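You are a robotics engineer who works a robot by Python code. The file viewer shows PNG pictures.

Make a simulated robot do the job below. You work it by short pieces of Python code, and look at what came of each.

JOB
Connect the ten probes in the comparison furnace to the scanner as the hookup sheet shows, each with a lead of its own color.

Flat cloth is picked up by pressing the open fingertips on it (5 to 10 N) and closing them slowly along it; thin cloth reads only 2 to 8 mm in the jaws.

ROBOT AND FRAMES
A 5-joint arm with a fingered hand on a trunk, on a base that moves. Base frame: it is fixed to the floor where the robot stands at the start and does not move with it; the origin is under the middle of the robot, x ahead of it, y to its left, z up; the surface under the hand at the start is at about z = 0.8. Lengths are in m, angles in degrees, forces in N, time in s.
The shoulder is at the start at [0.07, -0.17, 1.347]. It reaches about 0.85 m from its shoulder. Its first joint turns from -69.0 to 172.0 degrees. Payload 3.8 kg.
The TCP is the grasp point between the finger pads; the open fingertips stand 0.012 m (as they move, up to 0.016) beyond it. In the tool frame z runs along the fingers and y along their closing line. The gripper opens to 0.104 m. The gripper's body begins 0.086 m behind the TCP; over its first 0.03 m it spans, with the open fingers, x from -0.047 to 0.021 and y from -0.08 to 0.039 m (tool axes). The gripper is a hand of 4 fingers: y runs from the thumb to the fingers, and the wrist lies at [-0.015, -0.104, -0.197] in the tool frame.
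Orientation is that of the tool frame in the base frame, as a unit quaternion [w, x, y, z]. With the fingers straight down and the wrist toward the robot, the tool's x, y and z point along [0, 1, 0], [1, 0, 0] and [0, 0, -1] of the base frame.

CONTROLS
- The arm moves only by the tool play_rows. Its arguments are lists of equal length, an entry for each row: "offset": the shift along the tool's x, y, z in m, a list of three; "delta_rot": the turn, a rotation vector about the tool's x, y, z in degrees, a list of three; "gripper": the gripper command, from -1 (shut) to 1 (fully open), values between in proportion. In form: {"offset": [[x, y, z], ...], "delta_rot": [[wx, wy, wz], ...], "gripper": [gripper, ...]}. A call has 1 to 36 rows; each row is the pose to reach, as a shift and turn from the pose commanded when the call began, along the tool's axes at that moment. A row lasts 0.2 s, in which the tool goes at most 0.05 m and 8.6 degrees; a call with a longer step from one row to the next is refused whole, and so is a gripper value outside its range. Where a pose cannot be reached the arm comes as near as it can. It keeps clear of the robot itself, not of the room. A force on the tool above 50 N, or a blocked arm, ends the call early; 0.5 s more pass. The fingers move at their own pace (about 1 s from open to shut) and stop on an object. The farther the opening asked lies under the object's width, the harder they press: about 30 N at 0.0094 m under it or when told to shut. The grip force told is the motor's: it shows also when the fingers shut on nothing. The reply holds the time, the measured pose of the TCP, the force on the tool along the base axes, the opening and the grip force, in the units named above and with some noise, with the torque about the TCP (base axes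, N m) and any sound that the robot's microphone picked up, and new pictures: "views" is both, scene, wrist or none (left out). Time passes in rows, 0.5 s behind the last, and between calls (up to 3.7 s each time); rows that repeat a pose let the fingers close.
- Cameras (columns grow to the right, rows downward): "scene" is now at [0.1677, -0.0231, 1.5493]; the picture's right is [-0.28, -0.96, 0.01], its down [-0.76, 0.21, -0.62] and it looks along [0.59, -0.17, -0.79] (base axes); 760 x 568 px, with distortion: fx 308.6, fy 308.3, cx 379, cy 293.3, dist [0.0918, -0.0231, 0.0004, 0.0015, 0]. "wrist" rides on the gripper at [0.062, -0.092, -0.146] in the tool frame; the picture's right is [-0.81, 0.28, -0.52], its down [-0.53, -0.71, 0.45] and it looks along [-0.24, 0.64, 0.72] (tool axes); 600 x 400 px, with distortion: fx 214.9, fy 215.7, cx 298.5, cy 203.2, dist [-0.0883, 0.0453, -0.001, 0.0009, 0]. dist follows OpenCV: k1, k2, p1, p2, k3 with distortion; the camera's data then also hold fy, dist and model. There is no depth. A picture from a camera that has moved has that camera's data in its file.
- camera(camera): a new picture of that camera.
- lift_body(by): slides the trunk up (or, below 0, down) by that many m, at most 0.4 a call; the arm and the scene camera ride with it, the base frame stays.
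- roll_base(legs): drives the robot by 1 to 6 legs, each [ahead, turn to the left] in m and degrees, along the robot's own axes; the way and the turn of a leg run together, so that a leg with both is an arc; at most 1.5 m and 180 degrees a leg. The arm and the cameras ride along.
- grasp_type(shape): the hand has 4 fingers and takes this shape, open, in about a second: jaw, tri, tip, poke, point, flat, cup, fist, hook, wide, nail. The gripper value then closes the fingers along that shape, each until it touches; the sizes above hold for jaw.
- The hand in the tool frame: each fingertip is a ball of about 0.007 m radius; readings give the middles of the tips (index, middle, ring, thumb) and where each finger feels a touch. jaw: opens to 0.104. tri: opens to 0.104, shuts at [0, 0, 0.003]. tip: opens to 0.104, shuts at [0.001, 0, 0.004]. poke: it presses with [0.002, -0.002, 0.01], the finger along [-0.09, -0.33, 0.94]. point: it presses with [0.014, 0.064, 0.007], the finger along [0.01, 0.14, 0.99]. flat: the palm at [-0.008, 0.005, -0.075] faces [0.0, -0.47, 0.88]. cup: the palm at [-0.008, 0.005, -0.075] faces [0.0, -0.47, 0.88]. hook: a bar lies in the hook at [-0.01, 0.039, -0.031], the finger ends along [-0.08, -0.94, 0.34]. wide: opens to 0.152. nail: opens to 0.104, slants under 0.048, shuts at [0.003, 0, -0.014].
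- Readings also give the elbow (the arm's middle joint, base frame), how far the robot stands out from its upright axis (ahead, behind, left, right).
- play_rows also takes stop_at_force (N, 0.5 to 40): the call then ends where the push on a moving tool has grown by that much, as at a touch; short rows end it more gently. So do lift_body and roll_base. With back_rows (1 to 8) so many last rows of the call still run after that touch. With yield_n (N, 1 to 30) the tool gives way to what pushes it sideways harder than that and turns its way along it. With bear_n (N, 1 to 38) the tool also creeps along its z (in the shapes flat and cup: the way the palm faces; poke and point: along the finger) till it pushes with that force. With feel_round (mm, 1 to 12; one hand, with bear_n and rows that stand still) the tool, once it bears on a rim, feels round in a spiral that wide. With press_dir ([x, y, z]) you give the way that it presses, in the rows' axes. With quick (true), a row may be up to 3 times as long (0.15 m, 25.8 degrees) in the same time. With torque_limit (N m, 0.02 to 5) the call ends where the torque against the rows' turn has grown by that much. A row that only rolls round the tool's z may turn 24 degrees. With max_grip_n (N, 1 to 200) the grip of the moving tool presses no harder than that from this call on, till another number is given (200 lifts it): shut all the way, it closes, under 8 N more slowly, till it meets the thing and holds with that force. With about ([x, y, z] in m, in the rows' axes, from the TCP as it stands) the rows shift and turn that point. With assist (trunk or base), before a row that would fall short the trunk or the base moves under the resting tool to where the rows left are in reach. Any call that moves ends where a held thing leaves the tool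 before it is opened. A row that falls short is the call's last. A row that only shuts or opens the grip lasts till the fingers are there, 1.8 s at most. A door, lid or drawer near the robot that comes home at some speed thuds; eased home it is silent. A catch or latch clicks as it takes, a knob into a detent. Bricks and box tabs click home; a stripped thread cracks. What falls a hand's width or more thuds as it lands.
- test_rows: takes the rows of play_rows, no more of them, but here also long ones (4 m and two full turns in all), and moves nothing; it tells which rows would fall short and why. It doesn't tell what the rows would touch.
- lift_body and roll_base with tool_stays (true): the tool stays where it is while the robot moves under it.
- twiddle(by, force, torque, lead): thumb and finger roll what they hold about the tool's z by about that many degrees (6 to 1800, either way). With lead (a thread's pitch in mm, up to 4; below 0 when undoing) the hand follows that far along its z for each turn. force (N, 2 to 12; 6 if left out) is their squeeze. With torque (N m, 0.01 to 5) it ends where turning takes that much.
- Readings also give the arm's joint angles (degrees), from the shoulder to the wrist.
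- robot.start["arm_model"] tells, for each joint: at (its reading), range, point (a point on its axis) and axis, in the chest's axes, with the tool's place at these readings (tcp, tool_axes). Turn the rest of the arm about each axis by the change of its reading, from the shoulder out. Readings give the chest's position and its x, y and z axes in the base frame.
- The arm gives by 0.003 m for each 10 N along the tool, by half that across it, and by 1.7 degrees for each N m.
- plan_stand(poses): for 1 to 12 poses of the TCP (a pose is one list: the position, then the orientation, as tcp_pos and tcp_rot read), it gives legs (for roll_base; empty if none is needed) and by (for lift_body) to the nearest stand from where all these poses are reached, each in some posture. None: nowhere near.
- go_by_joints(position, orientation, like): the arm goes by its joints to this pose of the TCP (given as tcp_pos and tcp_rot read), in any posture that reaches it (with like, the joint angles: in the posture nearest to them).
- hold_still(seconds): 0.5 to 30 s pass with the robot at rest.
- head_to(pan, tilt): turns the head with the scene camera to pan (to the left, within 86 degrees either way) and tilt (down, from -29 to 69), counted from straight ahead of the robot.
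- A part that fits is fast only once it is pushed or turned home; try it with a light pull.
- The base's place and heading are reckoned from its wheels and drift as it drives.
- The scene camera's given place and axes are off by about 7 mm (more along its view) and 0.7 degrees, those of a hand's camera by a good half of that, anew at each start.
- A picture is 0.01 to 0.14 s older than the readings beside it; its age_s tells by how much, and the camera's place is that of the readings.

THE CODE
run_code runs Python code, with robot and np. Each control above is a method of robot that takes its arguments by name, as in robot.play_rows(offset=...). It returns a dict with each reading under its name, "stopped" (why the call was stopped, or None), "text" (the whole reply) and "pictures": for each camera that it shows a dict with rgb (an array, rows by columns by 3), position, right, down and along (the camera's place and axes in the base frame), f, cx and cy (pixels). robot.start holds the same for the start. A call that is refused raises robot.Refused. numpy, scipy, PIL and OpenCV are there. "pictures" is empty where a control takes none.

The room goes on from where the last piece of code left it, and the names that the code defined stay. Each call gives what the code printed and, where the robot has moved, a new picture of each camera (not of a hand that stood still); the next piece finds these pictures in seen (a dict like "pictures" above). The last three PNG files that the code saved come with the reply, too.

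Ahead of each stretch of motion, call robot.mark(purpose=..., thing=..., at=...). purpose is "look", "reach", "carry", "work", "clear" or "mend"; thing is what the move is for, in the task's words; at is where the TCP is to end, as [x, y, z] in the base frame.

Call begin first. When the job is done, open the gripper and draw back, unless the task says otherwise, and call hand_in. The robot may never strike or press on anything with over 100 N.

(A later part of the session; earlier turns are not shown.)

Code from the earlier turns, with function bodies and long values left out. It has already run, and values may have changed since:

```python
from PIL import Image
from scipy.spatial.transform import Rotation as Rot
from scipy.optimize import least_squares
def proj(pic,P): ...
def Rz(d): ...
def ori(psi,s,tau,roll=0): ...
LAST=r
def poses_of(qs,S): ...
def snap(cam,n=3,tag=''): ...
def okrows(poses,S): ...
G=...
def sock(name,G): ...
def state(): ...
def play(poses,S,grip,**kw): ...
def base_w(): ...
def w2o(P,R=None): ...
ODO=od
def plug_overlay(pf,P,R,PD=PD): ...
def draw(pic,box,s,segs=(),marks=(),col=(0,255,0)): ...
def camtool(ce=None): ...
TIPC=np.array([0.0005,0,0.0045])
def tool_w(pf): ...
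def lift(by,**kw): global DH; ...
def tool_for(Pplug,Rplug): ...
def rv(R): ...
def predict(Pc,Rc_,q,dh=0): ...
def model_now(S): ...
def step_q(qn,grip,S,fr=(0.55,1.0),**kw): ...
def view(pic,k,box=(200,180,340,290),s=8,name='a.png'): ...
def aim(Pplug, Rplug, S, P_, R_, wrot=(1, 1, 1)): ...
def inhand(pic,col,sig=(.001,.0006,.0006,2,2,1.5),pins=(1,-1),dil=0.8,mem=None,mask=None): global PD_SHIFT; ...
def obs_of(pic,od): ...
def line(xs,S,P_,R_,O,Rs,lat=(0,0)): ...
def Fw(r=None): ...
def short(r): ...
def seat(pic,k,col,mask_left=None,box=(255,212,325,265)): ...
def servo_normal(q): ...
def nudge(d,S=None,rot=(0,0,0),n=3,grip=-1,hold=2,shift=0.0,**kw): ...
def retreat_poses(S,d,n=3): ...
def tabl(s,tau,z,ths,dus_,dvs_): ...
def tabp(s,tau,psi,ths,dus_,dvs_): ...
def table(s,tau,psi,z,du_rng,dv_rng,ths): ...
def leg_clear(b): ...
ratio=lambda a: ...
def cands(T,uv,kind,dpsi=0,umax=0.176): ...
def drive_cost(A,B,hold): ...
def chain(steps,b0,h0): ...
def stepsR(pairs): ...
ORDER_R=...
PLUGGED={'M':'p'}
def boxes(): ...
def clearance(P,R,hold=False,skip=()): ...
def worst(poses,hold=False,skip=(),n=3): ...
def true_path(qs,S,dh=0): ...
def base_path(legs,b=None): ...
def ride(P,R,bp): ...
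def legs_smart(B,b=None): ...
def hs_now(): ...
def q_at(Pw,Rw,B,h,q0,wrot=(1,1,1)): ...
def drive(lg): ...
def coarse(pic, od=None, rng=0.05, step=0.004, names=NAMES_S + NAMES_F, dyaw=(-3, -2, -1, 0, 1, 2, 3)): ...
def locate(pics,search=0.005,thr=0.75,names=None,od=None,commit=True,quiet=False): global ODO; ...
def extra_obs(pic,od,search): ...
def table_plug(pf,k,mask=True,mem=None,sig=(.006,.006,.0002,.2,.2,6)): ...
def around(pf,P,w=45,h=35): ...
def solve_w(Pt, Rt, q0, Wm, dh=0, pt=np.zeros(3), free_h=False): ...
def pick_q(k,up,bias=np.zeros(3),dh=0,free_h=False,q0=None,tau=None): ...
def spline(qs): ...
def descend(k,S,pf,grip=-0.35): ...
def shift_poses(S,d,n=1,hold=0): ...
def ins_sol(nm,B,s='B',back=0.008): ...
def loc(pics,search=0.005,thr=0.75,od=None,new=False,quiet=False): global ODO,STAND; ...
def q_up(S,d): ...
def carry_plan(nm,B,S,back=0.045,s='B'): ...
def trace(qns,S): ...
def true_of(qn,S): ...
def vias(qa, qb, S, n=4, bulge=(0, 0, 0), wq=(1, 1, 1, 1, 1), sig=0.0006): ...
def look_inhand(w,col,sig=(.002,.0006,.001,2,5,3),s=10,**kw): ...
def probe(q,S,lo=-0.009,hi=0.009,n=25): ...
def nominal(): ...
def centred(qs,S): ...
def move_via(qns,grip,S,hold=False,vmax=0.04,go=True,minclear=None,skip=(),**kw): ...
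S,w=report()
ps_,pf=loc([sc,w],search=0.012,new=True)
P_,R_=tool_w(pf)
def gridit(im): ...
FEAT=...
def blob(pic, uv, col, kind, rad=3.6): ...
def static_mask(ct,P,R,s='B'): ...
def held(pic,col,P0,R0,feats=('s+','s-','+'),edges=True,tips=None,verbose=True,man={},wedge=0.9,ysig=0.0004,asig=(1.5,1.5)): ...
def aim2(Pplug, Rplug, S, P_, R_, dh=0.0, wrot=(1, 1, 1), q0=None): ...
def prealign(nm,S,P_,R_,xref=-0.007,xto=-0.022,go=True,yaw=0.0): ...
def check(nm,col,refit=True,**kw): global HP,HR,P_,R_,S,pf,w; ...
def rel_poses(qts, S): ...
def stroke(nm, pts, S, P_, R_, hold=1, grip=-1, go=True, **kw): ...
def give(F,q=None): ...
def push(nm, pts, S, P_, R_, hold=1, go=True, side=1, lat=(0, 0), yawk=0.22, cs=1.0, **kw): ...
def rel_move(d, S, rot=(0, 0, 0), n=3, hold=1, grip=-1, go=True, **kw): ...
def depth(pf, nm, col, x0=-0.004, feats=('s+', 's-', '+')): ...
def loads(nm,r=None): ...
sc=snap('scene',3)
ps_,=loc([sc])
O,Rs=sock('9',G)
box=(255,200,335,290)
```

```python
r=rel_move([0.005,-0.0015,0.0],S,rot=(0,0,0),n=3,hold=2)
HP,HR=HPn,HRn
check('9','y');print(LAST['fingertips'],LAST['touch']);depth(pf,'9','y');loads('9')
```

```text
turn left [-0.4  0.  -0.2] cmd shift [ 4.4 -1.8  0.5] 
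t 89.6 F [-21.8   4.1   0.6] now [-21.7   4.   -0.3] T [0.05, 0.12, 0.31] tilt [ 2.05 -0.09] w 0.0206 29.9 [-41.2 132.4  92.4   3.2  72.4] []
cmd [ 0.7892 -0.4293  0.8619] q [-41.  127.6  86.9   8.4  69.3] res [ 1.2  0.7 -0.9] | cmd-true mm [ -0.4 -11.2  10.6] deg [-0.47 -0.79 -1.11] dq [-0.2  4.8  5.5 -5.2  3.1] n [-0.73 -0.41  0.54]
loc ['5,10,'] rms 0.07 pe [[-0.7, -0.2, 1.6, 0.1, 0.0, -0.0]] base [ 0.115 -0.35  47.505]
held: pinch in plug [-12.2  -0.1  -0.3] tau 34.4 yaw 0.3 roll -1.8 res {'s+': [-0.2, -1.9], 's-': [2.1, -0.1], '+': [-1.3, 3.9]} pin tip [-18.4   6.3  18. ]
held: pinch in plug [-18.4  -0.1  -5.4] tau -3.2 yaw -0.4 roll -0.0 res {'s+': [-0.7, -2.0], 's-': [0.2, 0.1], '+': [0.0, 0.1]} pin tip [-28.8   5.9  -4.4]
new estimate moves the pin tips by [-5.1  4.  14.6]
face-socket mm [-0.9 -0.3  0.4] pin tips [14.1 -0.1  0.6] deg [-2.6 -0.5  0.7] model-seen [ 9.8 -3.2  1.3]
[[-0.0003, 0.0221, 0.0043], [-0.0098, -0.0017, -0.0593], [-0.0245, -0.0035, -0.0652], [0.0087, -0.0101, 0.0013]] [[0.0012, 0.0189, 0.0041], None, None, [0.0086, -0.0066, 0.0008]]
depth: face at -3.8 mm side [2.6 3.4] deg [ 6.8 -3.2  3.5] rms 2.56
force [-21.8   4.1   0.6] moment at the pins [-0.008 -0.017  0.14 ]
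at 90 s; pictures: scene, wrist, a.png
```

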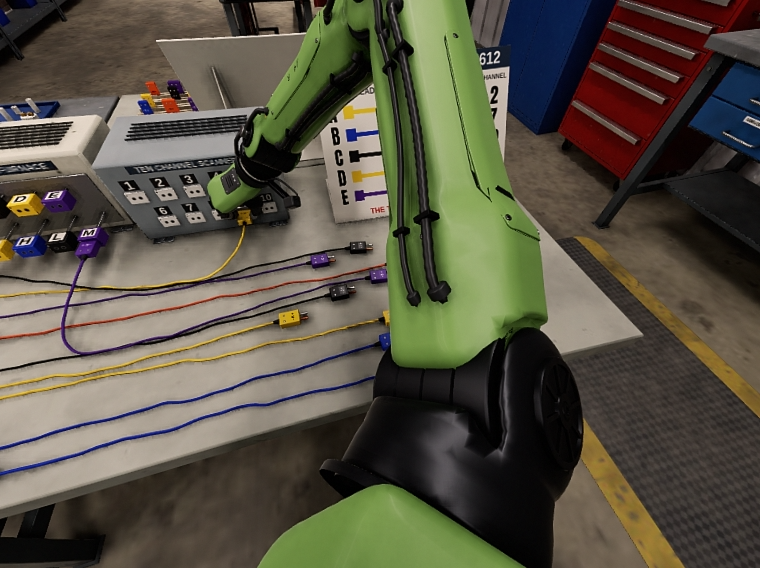

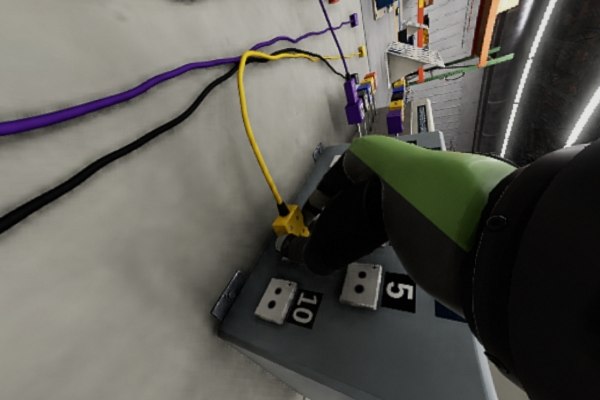

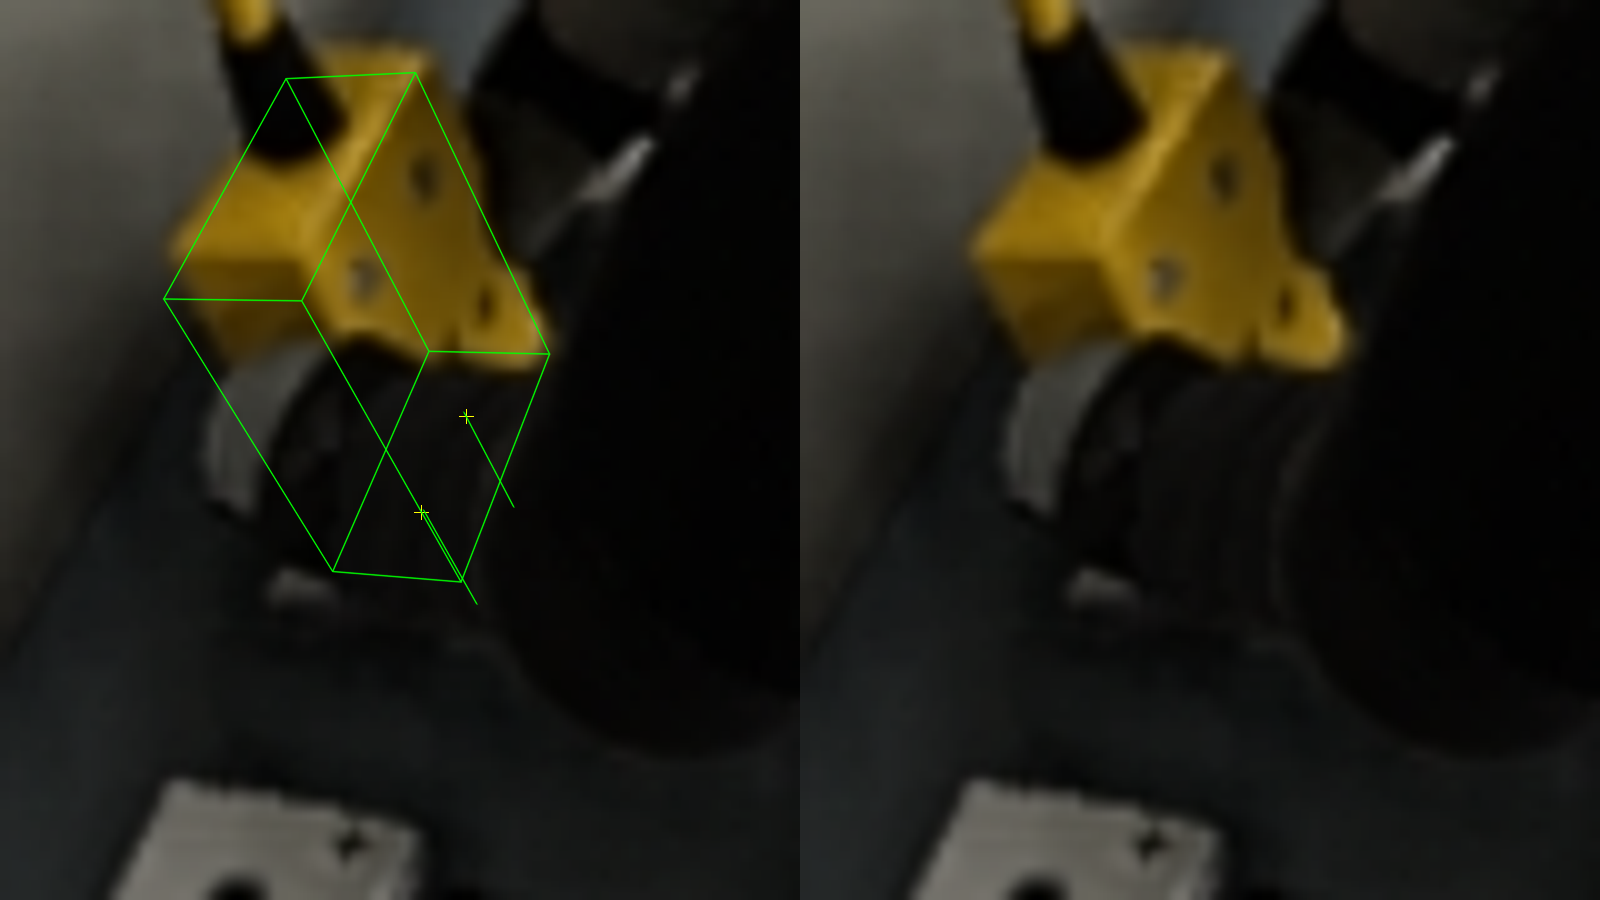

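```python
def depth(pf,nm,col,x0=-0.004,feats=('s+','s-','+'),show_=True):
    O,Rs=sock(nm,G);best=None
    for x0 in (-0.009,-0.006,-0.003,0.0):
        pts={k:blob(pf,proj(pf,O+Rs@(np.array(FEAT[k])+[x0,0,0])),col,k) for k in feats};pts={k:b for k,b in pts.items() if b is not None}
        if len(pts)<2: continue
        f=lambda y:np.r_[np.concatenate([(proj(pf,O+Rs@(Rot.from_rotvec(np.radians(y[3:])).as_matrix()@(np.array(FEAT[k])-[0.005,0,0])+[0.005,0,0]+y[:3]*1e-3))-b)/0.25 for k,b in pts.items()]),y[1:3]/0.3,y[3:]/2]
        s=least_squares(f,[x0*1e3,0,0,0,0,0]);s.cost+=10*(len(feats)-len(pts))
        if best is None or s.cost<best.cost: best=s
    s=best;print('depth: face at %.1f mm'%s.x[0],'side',s.x[1:3].round(1),'deg',s.x[3:].round(1),'rms %.2f'%(np.sqrt(np.mean(s.fun[:-5]**2))*0.25))
    if show_:
        box=(255,195,335,285);Image.fromarray(np.hstack([draw(pf,box,10,plug_overlay(pf,O,Rs)),draw(pf,box,10)])).save('a.png')
    return s.x
def feel(nm,col):
    global S,w,pf,P_,R_
    S=state();w=snap('wrist',2);pf,=loc([w],quiet=True);P_,R_=tool_w(pf);O,Rs=sock(nm,G);t=np.array(LAST['fingertips'])
    print('tips',(t[[0,3]]*1e3).round(1).tolist(),'in socket frame',((P_+t[[0,3]]@R_.T-O)*1e3).round(1).tolist());x=depth(pf,nm,col);loads(nm);return x
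depth(pf,'9','y')
r=rel_move([0.0,-0.0035,0.0],S,rot=(0,0,0),n=3,hold=2);feel('9','y')
```

```text
depth: face at -2.8 mm side [0.2 0.1] deg [-0.4 -0.7 -0.4] rms 0.40
turn left [ 0.4 -0.   0.2] cmd shift [ 0.1 -3.5 -0.2] 
t 90.7 F [-18.4   7.1  -0.7] now [-18.9   6.4   0. ] T [0.06, 0.07, 0.38] tilt [ 2.06 -0.04] w 0.0218 30.0 [-40.9 131.3  92.8   2.8  71. ] []
tips [[-0.2, 25.1, 3.4], [8.4, -7.4, 0.0]] in socket frame [[-14.0, 17.5, 2.7], [-19.9, -15.8, 3.0]]
depth: face at -3.1 mm side [0.3 0.4] deg [ 0.6 -2.1  0.8] rms 0.37
force [-18.4   7.2  -0.7] moment at the pins [-0.003 -0.065  0.116]
at 91 s; pictures: scene, wrist, a.png
```

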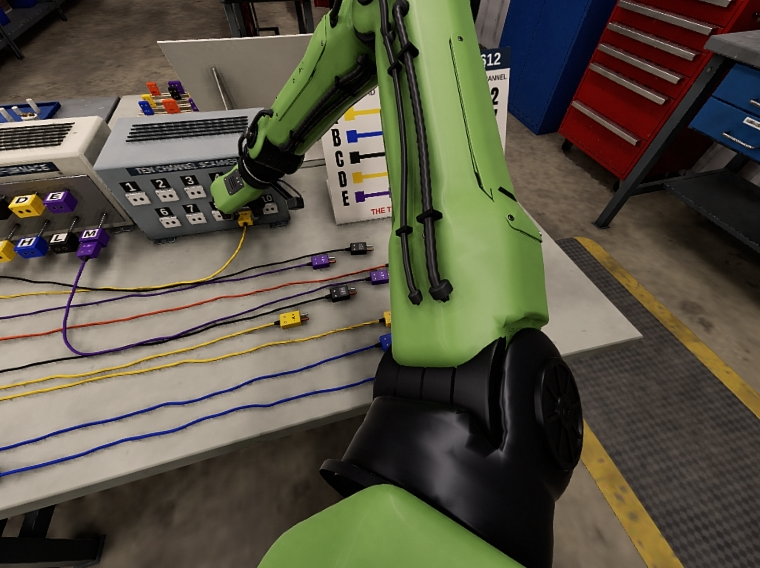

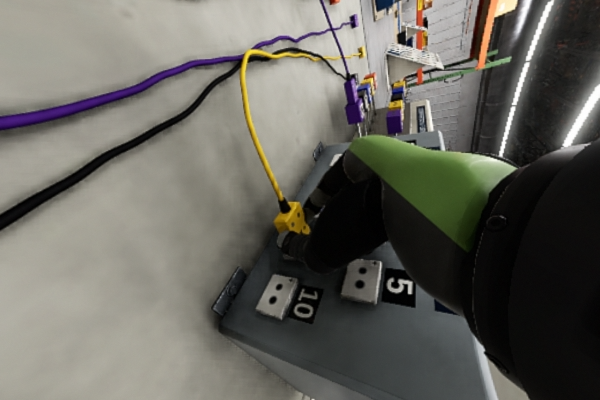

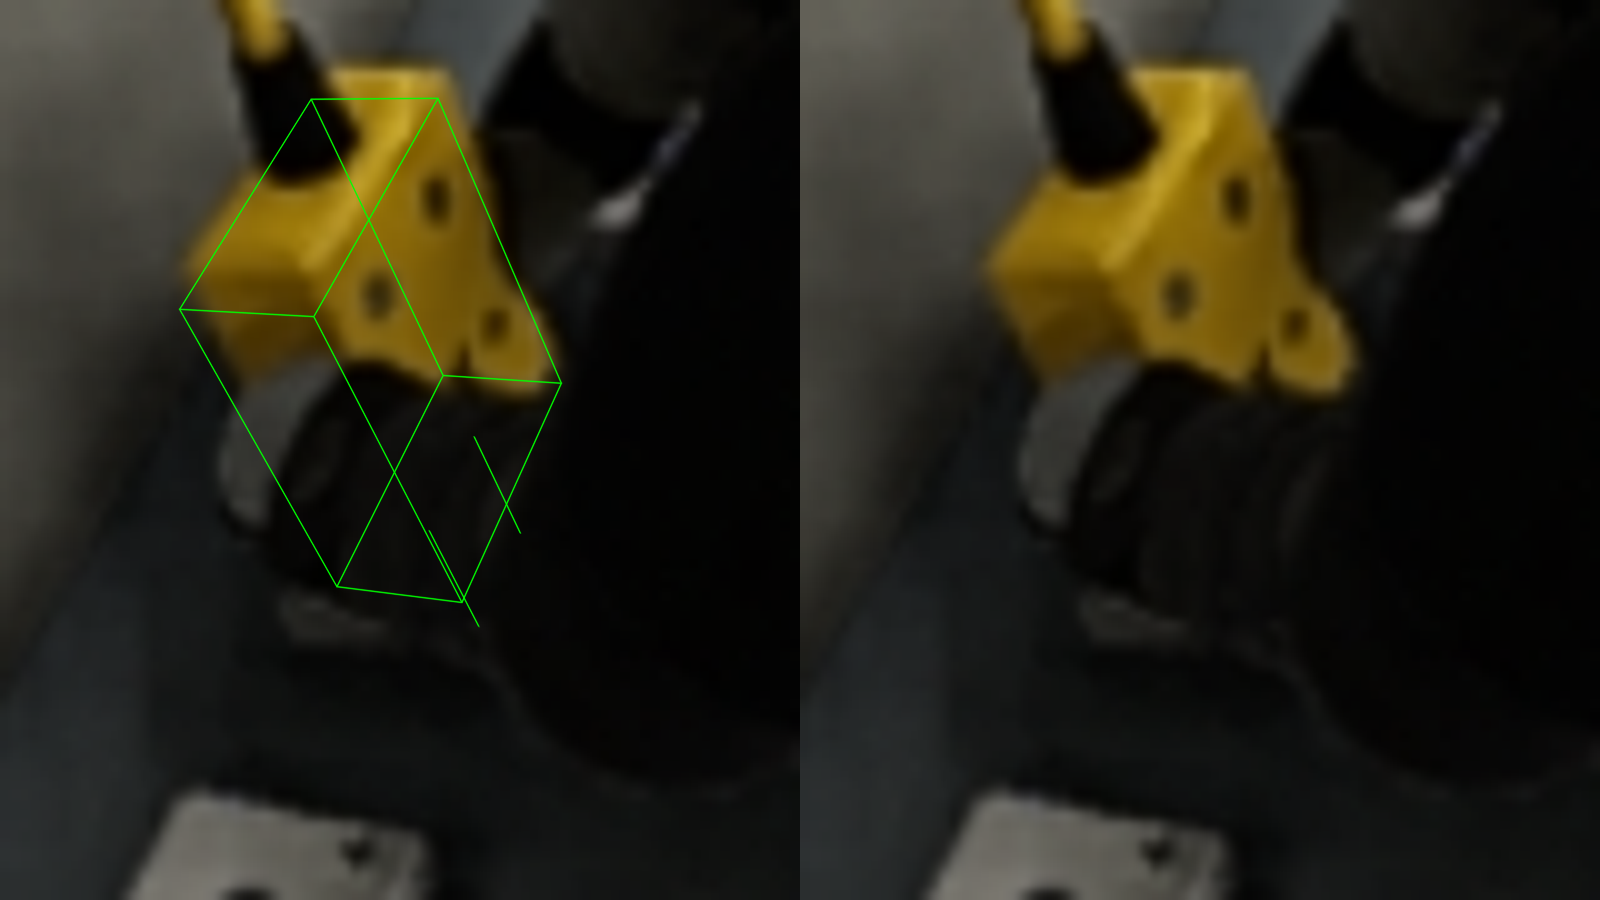

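```python
qF=np.array([-38.6,125.7,94.6,0.7,73.5]);SF=dict(S,q=qF,P=np.array([0.765,-0.4138,0.8561]),R=poses_of([qF],S)[0][1])
def rel_to(d,Sref,rot=(0,0,0)):
    Pm,Rm,qm=model_now(Sref);q=solve_w(Pm+Rm@TIPC+np.array(d),Rot.from_rotvec(np.radians(rot)).as_matrix()@Rm,qm,np.eye(3),0,TIPC)[0];return rel_poses([q],Sref)[0]
def blend(A,B,t): return (A[0]+(B[0]-A[0])*t,Rot.from_rotvec(rv(B[1]@A[1].T)*t).as_matrix()@A[1])
mid_=rel_to([0.013,-0.001,0.0],SF);end=rel_to([0.0035,0,-0.001],SF);now=(S['P'],S['R'])
ps=[blend(now,mid_,0.5),mid_,mid_,blend(mid_,end,0.5),end,end];print(okrows(ps,S))
robot.mark(purpose='mend',thing='grip the yellow plug in channel 9 anew to push it home',at=end[0].tolist())
r=play(ps,S,[-1,-1,-0.35,-0.35,-0.35,-0.35]);short(r);feel('9','y');print(np.degrees(rv(R_@ori(0,'B',35).T)).round(1))
```

```text
None
t 92.7 F [ 0.1 -0.2 -0.1] now [ 0.1 -0.2 -0.1] T [-0.02, -0.04, -0.01] tilt [2.24 0.01] w 0.0331 0.1 [-39.9 131.5  98.5  -5.1  77.8] []
tips [[-0.2, 25.1, 3.4], [-0.1, -24.6, 2.2]] in socket frame [[-27.2, 25.2, 1.1], [-28.3, -24.5, 2.4]]
depth: face at -3.1 mm side [0.1 0.1] deg [ 1.5 -0.2 -1.4] rms 0.08
force [ 0.1 -0.2 -0.1] moment at the pins [-0.01  -0.046 -0.003]
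[-0.4  1.2 -0.5]
at 93 s; pictures: scene, wrist, a.png
```

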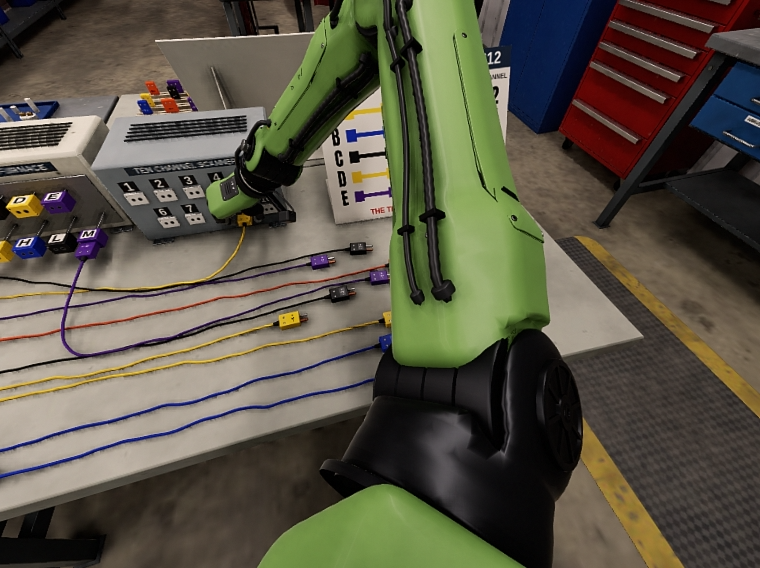

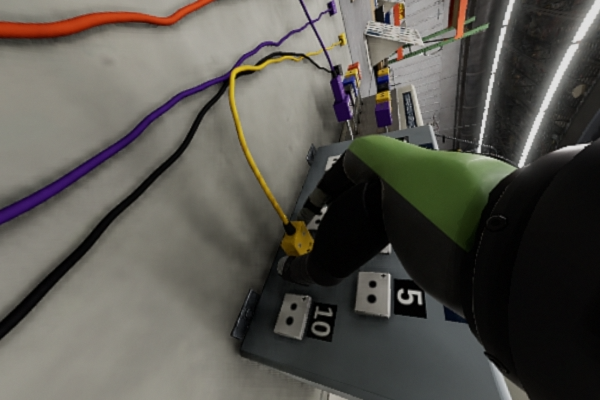

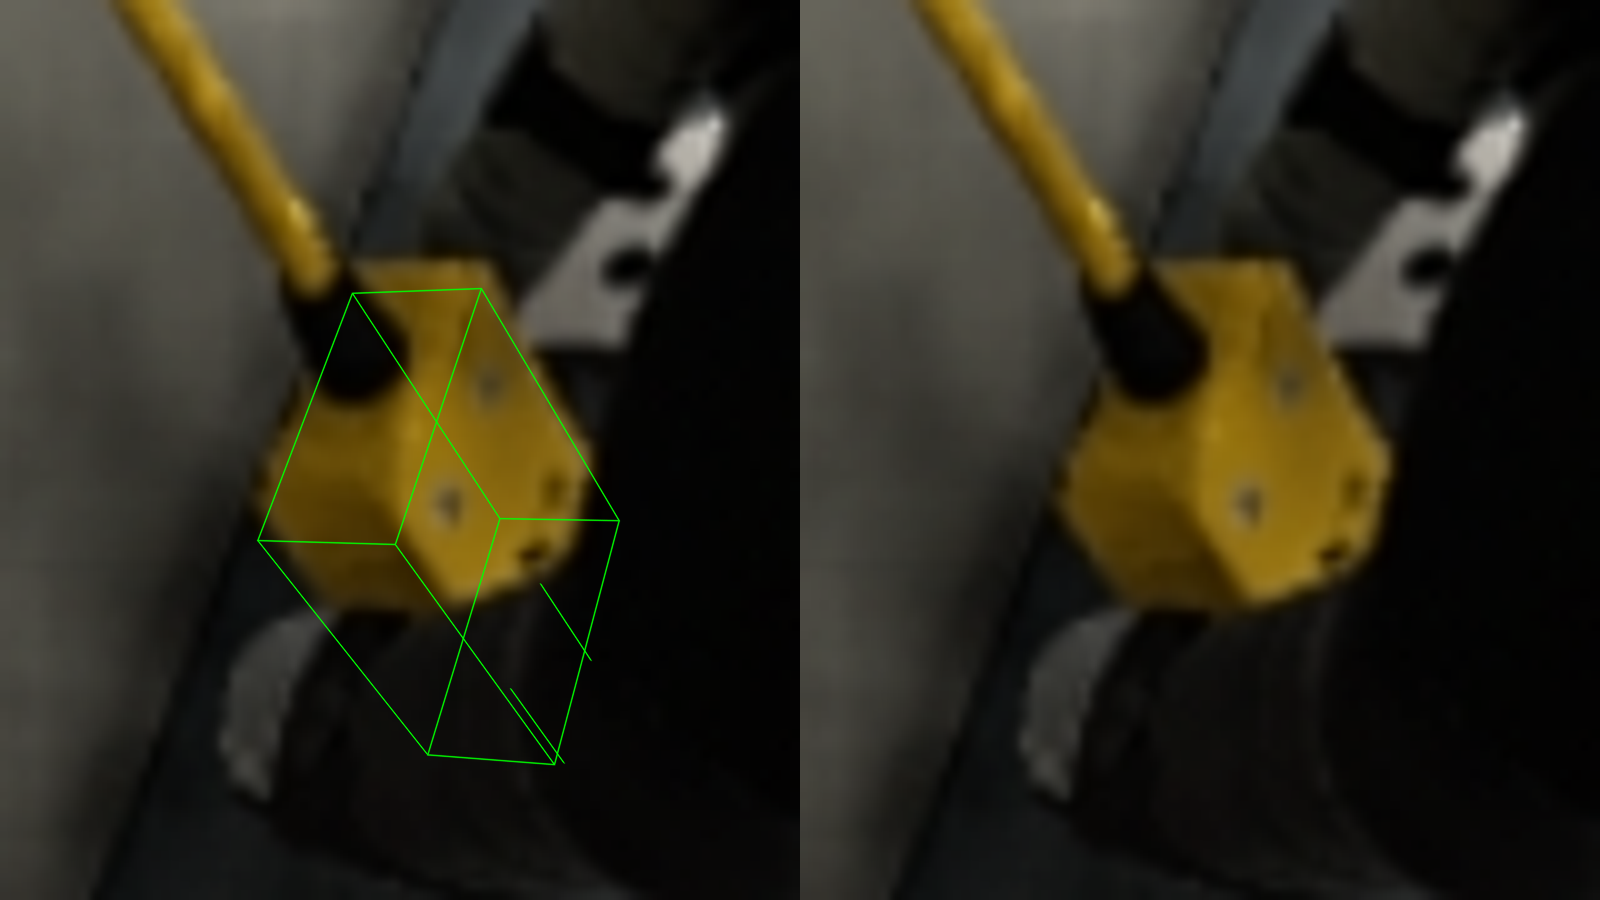

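```python
SF=dict(S)
p0=rel_to([0,0.0003,-0.0012],SF);r=play([p0,p0],S,-1);short(r)
if r['finger_force']<25: r=play([p0],state(),-1);short(r)
S=state();SF=dict(S)
robot.mark(purpose='work',thing='push the yellow plug home in scanner channel 9',at=w2o(tool_for(*sock('9',G))[0]).tolist())
ps=[rel_to(np.array([0.5*F+dx,-0.33*F,0.2*F])*1e-3,SF) for F,dx in ((5,0),(10,0.5),(14,1.5),(16,3.1))];ps+=[ps[-1]]*2;print(okrows(ps,S))
r=play(ps,S,-1);short(r);feel('9','y')
```

```text
t 93.6 F [ 0.1  1.8 -0.2] now [ 0.1  1.8 -0.2] T [-0.01, -0.02, 0.05] tilt [2.23 0.02] w 0.0227 26.0 [-39.6 131.4  98.7  -5.   77.7] []
None
t 94.9 F [-13.5   7.   -3.6] now [-13.7   6.8  -3. ] T [0.07, 0.01, 0.26] tilt [2.11 0.01] w 0.0194 30.0 [-39.5 130.5  96.7  -1.9  76.8] []
tips [[0.3, 18.1, 3.4], [1.5, -15.0, 1.6]] in socket frame [[-25.0, 15.9, 0.8], [-26.7, -17.2, 1.9]]
depth: face at 5.4 mm side [0.4 0.7] deg [ 2.4 -6.2 -6.5] rms 0.71
force [-13.5   7.   -3.6] moment at the pins [ 0.046 -0.139  0.017]
at 95 s; pictures: scene, wrist, a.png
```

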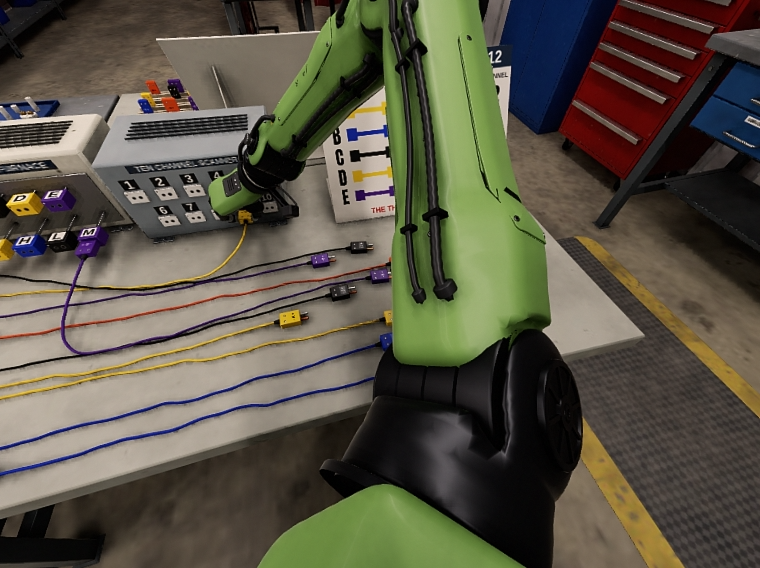

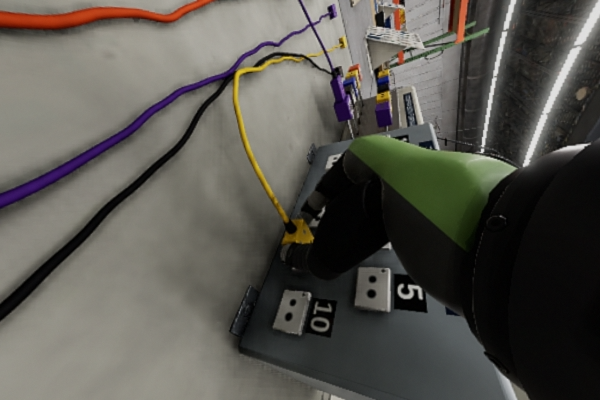

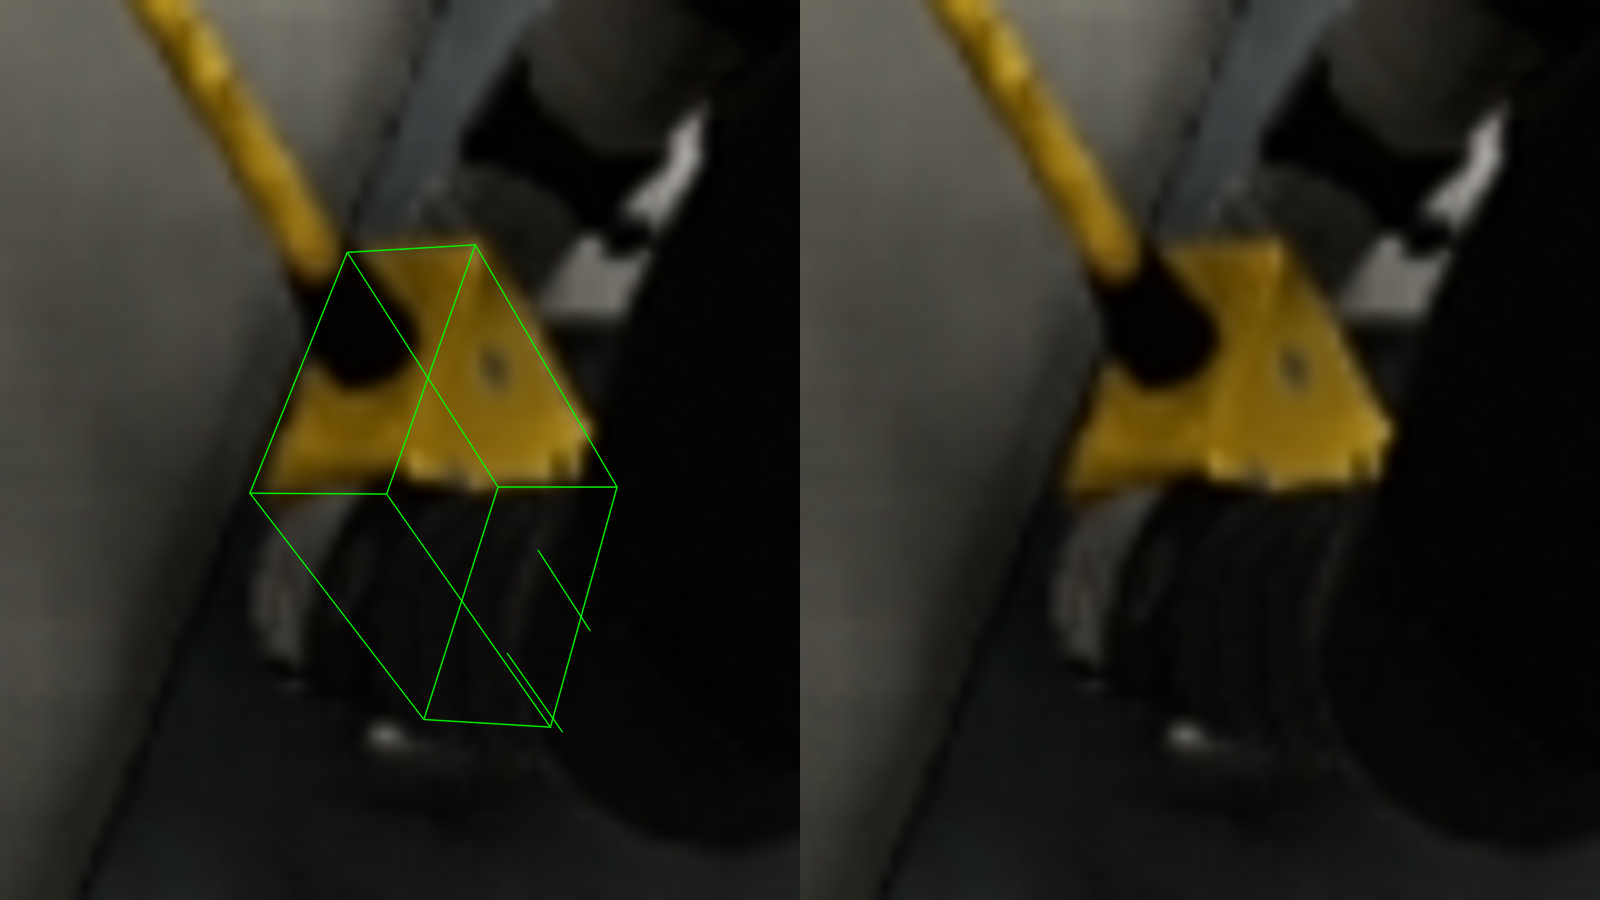

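```python
print(LAST['text'][-400:])
r=rel_move([0.002,0.0005,-0.003],S,n=2,hold=2);feel('9','y');print([l for l in r['text'].split('\n') if 'heard' in l])
```

```text
lbow: [0.4652, -0.5939, 1.2213]
joints allow a turn about the tool's z of: [0.0, -10.0]
trunk travel left (down, up): [-0.522, 0.418]
robot x, y, heading: [0.0254, -0.3801, 35.4]
stands out: [0.621, 0.272, 0.309, 0.545]
chest position: [0.0518, -0.4121, 1.0712]
chest axes: [[0.8156, 0.5786, -0.0002], [-0.5782, 0.815, 0.0368], [0.0215, -0.0299, 0.9993]]
head pan, tilt: [-62.0, 50.0]
stops so far: 7
turn left [-0.7  0.1 -0.4] cmd shift [ 1.6  0.3 -2.4] 
t 95.9 F [-13.9   4.7  -1.1] now [-13.6   4.4  -0.9] T [0.14, 0.03, 0.27] tilt [2.12 0.  ] w 0.0194 30.0 [-40.7 131.7  96.4  -3.   77.7] ['heard: snap']
tips [[0.3, 18.1, 3.4], [1.5, -15.0, 1.6]] in socket frame [[-22.7, 15.6, -0.6], [-24.8, -17.5, 1.0]]
depth: face at 5.0 mm side [0.8 1.1] deg [ 3.2 -6.1 -2.5] rms 0.95
force [-13.9   4.7  -1.1] moment at the pins [ 0.12  -0.011  0.103]
['heard: snap']
at 96 s; pictures: scene, wrist, a.png
```

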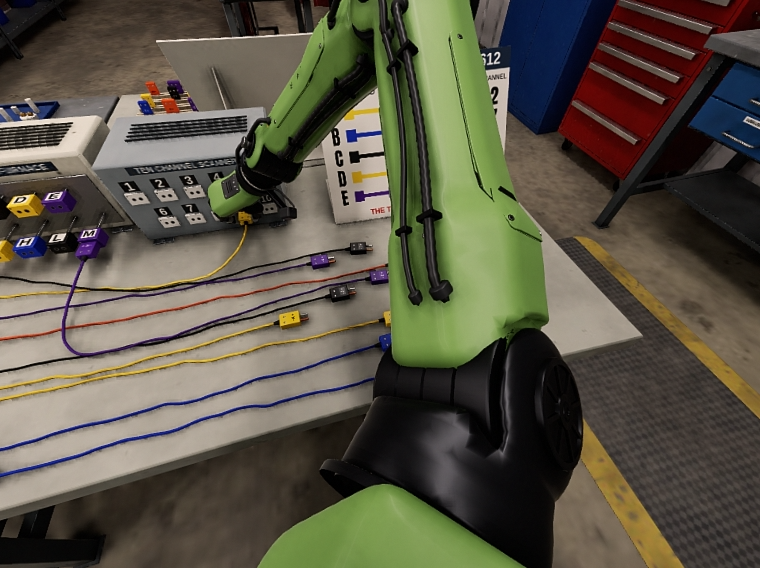

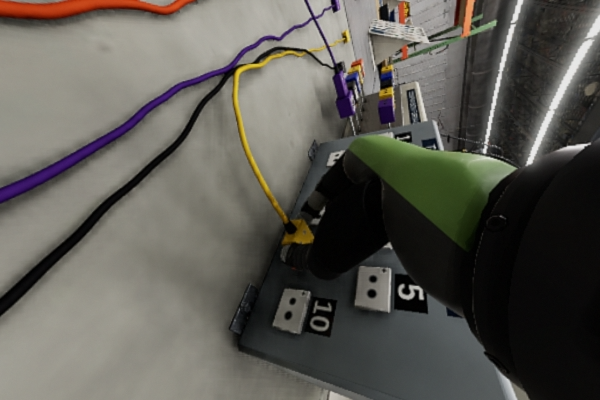

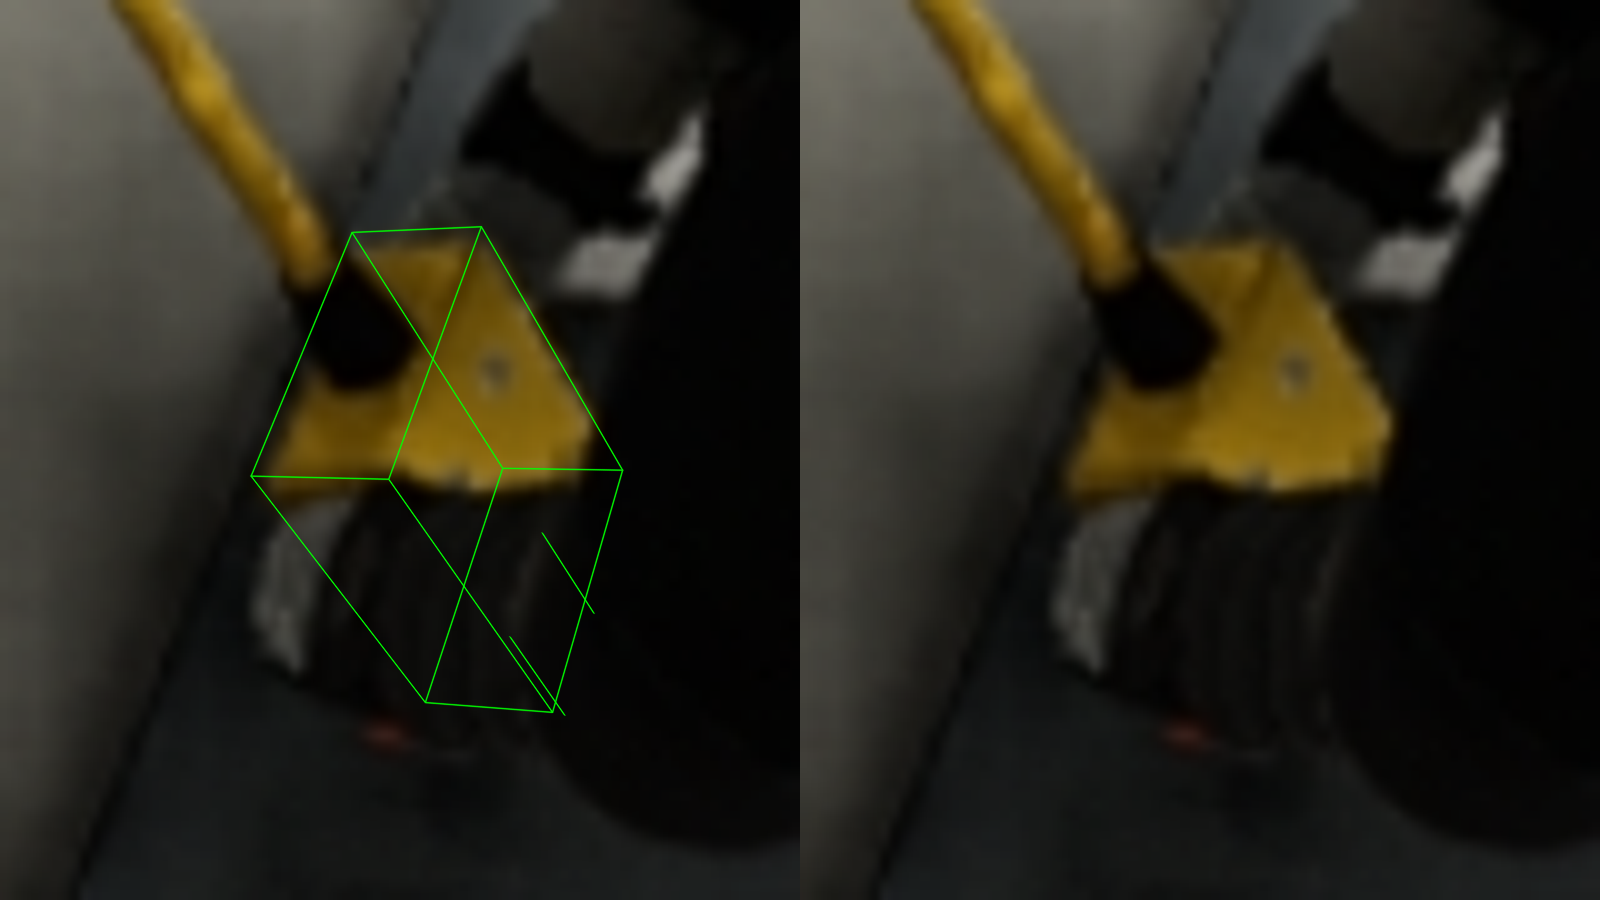

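```python
def let_go(nm,col,SF,dx,back=(-0.010,0,0.014),go=True):
    # SF: a state in which the held plug was free of load; dx: how far it went in since
    S=state();now=(S['P'],S['R']);rest=rel_to([dx,0,0],SF);end=rel_to(np.array([dx,0,0])+back,SF)
    ps=[blend(now,rest,0.6),rest,rest,blend(rest,end,0.4),end];f=okrows(ps,S)
    if f or not go: print(f);return None
    robot.mark(purpose='clear',thing='plug in '+nm,at=end[0].tolist())
    r=play(ps,S,[-1,-1,-0.35,-0.35,-0.35]);short(r);PLUGGED[nm]=col;return r
r=let_go('9','y',SF,0.0049);feel('9','y')
CH=chain(stepsR(ORDER_R[1:]),base_w(),hs_now())
```

```text
t 97.8 F [ 0.5  0.4 -0.5] now [ 0.5  0.4 -0.5] T [0.01, 0.0, -0.02] tilt [ 2.25 -0.01] w 0.0345 0.0 [-36.6 128.8 100.7  -5.2  75. ] []
tips [[0.7, 23.9, 4.6], [0.5, -25.1, 2.9]] in socket frame [[-33.0, 24.3, 13.5], [-33.0, -24.7, 13.3]]
depth: face at 0.6 mm side [0.  0.1] deg [ 1.3 -0.   2.9] rms 0.14
force [ 0.5  0.4 -0.5] moment at the pins [ 0.003 -0.009 -0.036]
y2R  [-0.039 -0.581 92.   ] cost 0.8 e 20 h 1.273 ru 0.0 ratio 0.38 [   5.   48.   72. -105.   61.]
7    [ 0.155 -0.297 55.   ] cost 0.5 e 7 h 1.125 ru 1.1 ratio 0.23 [-42. 122. 109. -24.  71.]
p2R  [ 0.165 -0.295 63.   ] cost 0.4 e 18 h 1.276 ru 2.0 ratio 0.35 [ -58.   58.  126. -102.   94.]
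8    [ 0.13  -0.347 55.   ] cost 1.3 e 10 h 1.117 ru 1.6 ratio 0.23 [-42. 122. 104. -19.  71.]
b1R  [-0.13  -0.741 92.   ] cost 0.8 e 20 h 1.273 ru 0.0 ratio 0.38 [   5.   48.   72. -105.   61.]
10   [ 0.155 -0.422 50.   ] cost 0.4 e 6 h 1.093 ru 1.3 ratio 0.24 [-40. 128. 110. -21.  74.]
b2R  [-0.066 -0.666 85.   ] cost 0.9 e 20 h 1.349 ru 1.7 ratio 0.43 [ -35.   42.  105. -105.   86.]
6    [ 0.155 -0.297 60.   ] cost 0.0 e 10 h 1.136 ru 0.8 ratio 0.28 [-45. 123. 107. -27.  75.]
p1R  [ 0.131 -0.375 72.   ] cost 0.1 e 18 h 1.291 ru 1.0 ratio 0.39 [ -25.   49.  106. -105.   69.]
5    [ 0.13  -0.372 45.   ] cost 1.6 e 7 h 1.037 ru 1.9 ratio 0.27 [-36. 136. 104.  -9.  78.]
k1R  [ 0.154 -0.342 58.   ] cost 0.0 e 17 h 1.256 ru 0.9 ratio 0.37 [ -25.   53.  113. -105.   64.]
4    [ 0.155 -0.347 50.   ] cost 0.4 e 6 h 1.093 ru 1.3 ratio 0.24 [-40. 128. 110. -21.  74.]
oR   [ 0.156 -0.354 57.   ] cost 0.0 e 18 h 1.258 ru 1.5 ratio 0.34 [ -47.   61.  125. -102.   80.]
2    [ 0.155 -0.347 65.   ] cost 0.3 e 11 h 1.161 ru 0.8 ratio 0.25 [-46. 116. 105. -29.  72.]
k2R  [ 0.136 -0.384 86.   ] cost 1.1 e 21 h 1.341 ru 1.9 ratio 0.42 [ -46.   42.  111. -104.   93.]
1    [ 0.155 -0.272 60.   ] cost 0.0 e 10 h 1.136 ru 0.8 ratio 0.28 [-45. 123. 107. -27.  75.]
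y3R  [ 0.056 -0.466 85.   ] cost 1.1 e 21 h 1.341 ru 1.9 ratio 0.42 [ -46.   42.  111. -104.   93.]
3    [ 0.155 -0.322 55.   ] cost 0.5 e 7 h 1.125 ru 1.1 ratio 0.23 [-42. 122. 109. -24.  71.]
at 98 s; pictures: scene, wrist, a.png
```

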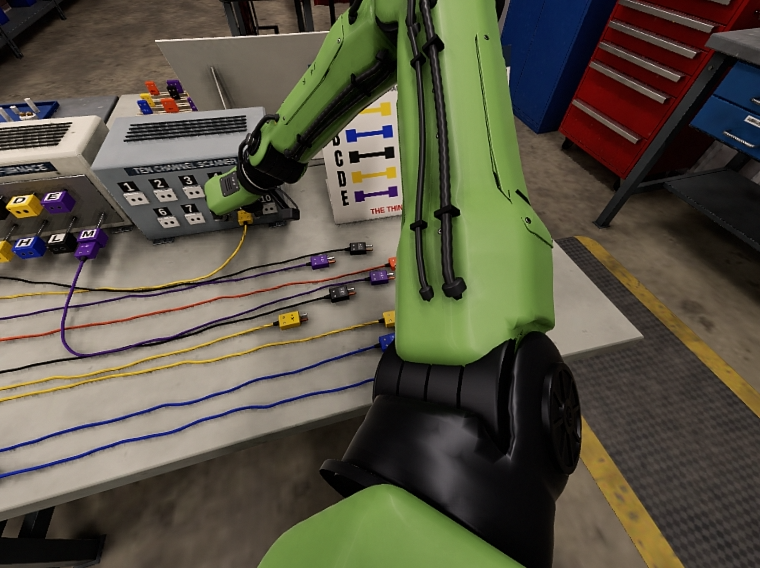

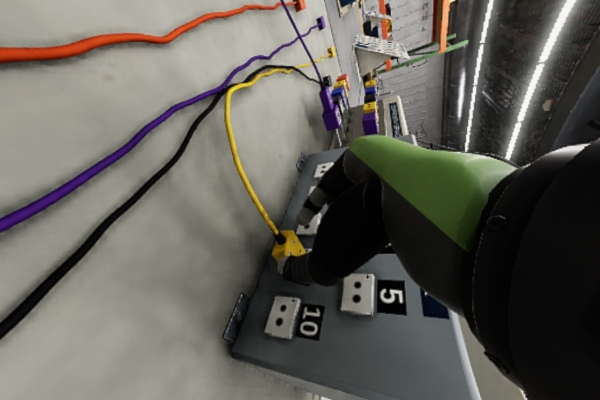

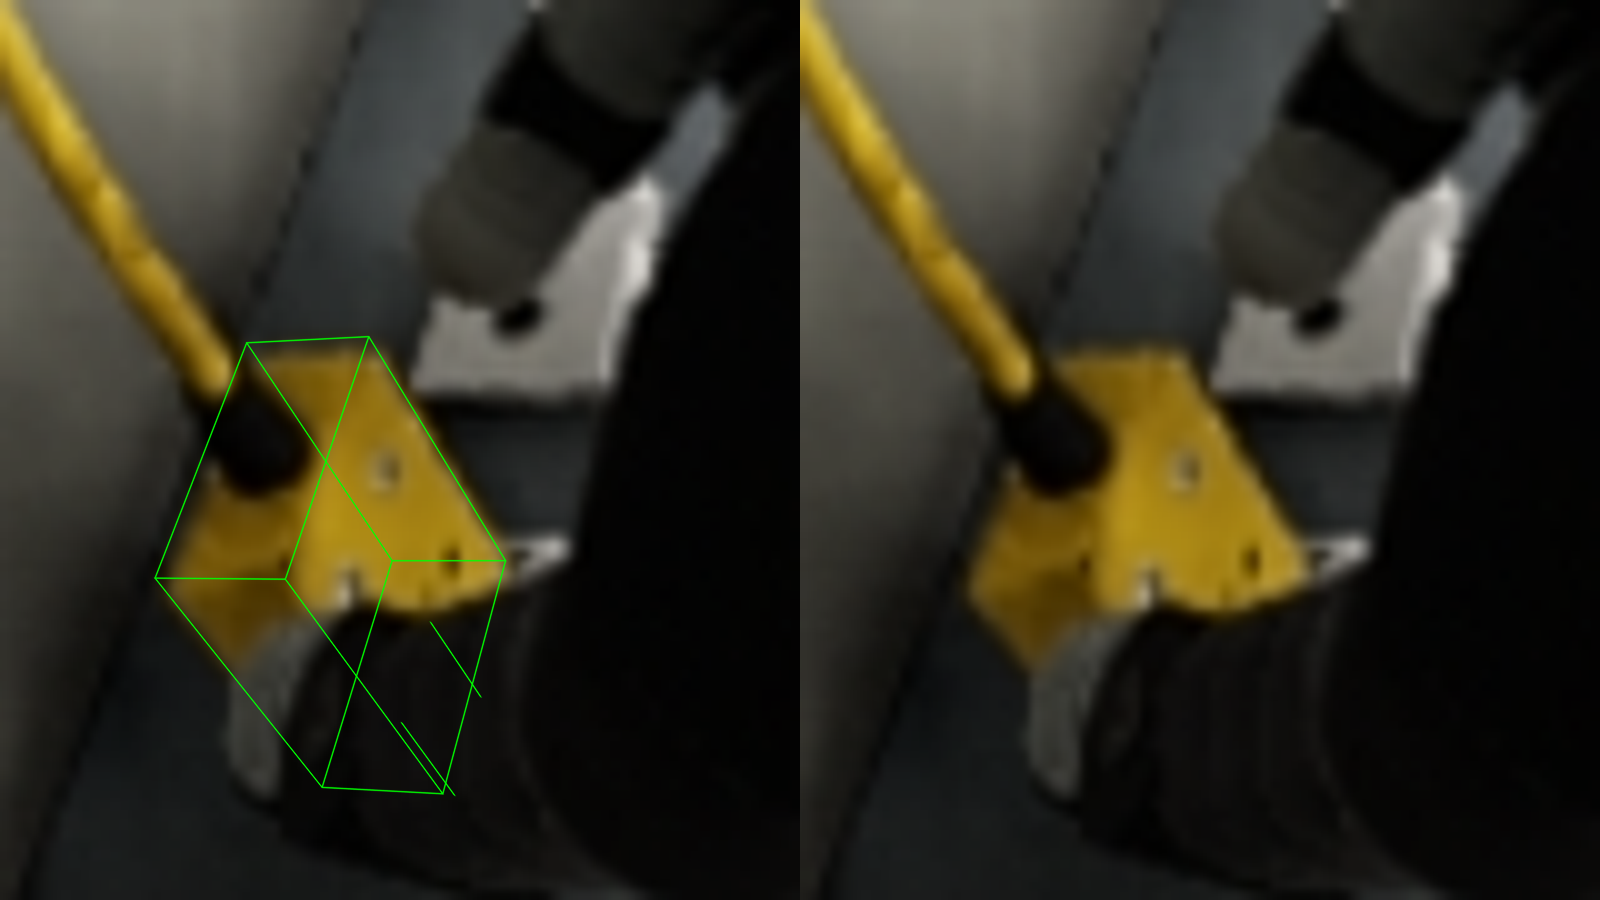

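```python
ZBALL=0.8090;GRIPX=0.0205
def relocate(search=0.012,big=False):
    global S,w,sc,pf,ps_,P_,R_,ODO
    S=state();w=snap('wrist',2);sc=snap('scene',2)
    od=coarse(sc,rng=0.04) if big else ODO
    ps_,pf=loc([sc,w],search=search,od=od,new=True);P_,R_=tool_w(pf);print('tool',P_.round(4),'model-seen',((model_now(S)[0]-P_)*1e3).round(1),'hs %.3f'%hs_now())
def travel(B,h,hold=False,go=True,order='lift'):
    S=state();Pm,Rm,_=model_now(S);dh=h-hs_now();lg=legs_smart(B);bp=base_path(lg) if lg else base_w()[None]
    print('dh %.3f legs'%dh,np.round(lg,3).tolist(),'base u max %.3f leg clear %.3f'%(bp[:,0].max(),min(leg_clear(b) for b in bp)))
    w1=worst([(Pm+[0,0,z],Rm) for z in np.linspace(0,dh,12)],hold);rd=ride(Pm+[0,0,dh],Rm,bp);w2=worst(rd,hold);print(w1,w2,'hand ends',rd[-1][0].round(3))
    if not go: return
    if abs(dh)>0.003: r=lift(dh);short(r)
    if lg: r=drive(lg)
travel(CH[0][1],CH[0][3]['h'],go=False)
```

```text
dh 0.208 legs [[-0.278, 17.429], [0.0, 27.088]] base u max 0.115 leg clear 0.193
[('plug9', 4, 3, 0), ('scanner', 20, 8, 0), ('table', 51, 3, 0)] [('scanner', 85, 3, 0), ('sheet', 124, 5, 0), ('plug9', 207, 3, 1)] hand ends [0.393 0.026 1.071]
at 98 s; pictures: scene, wrist
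```

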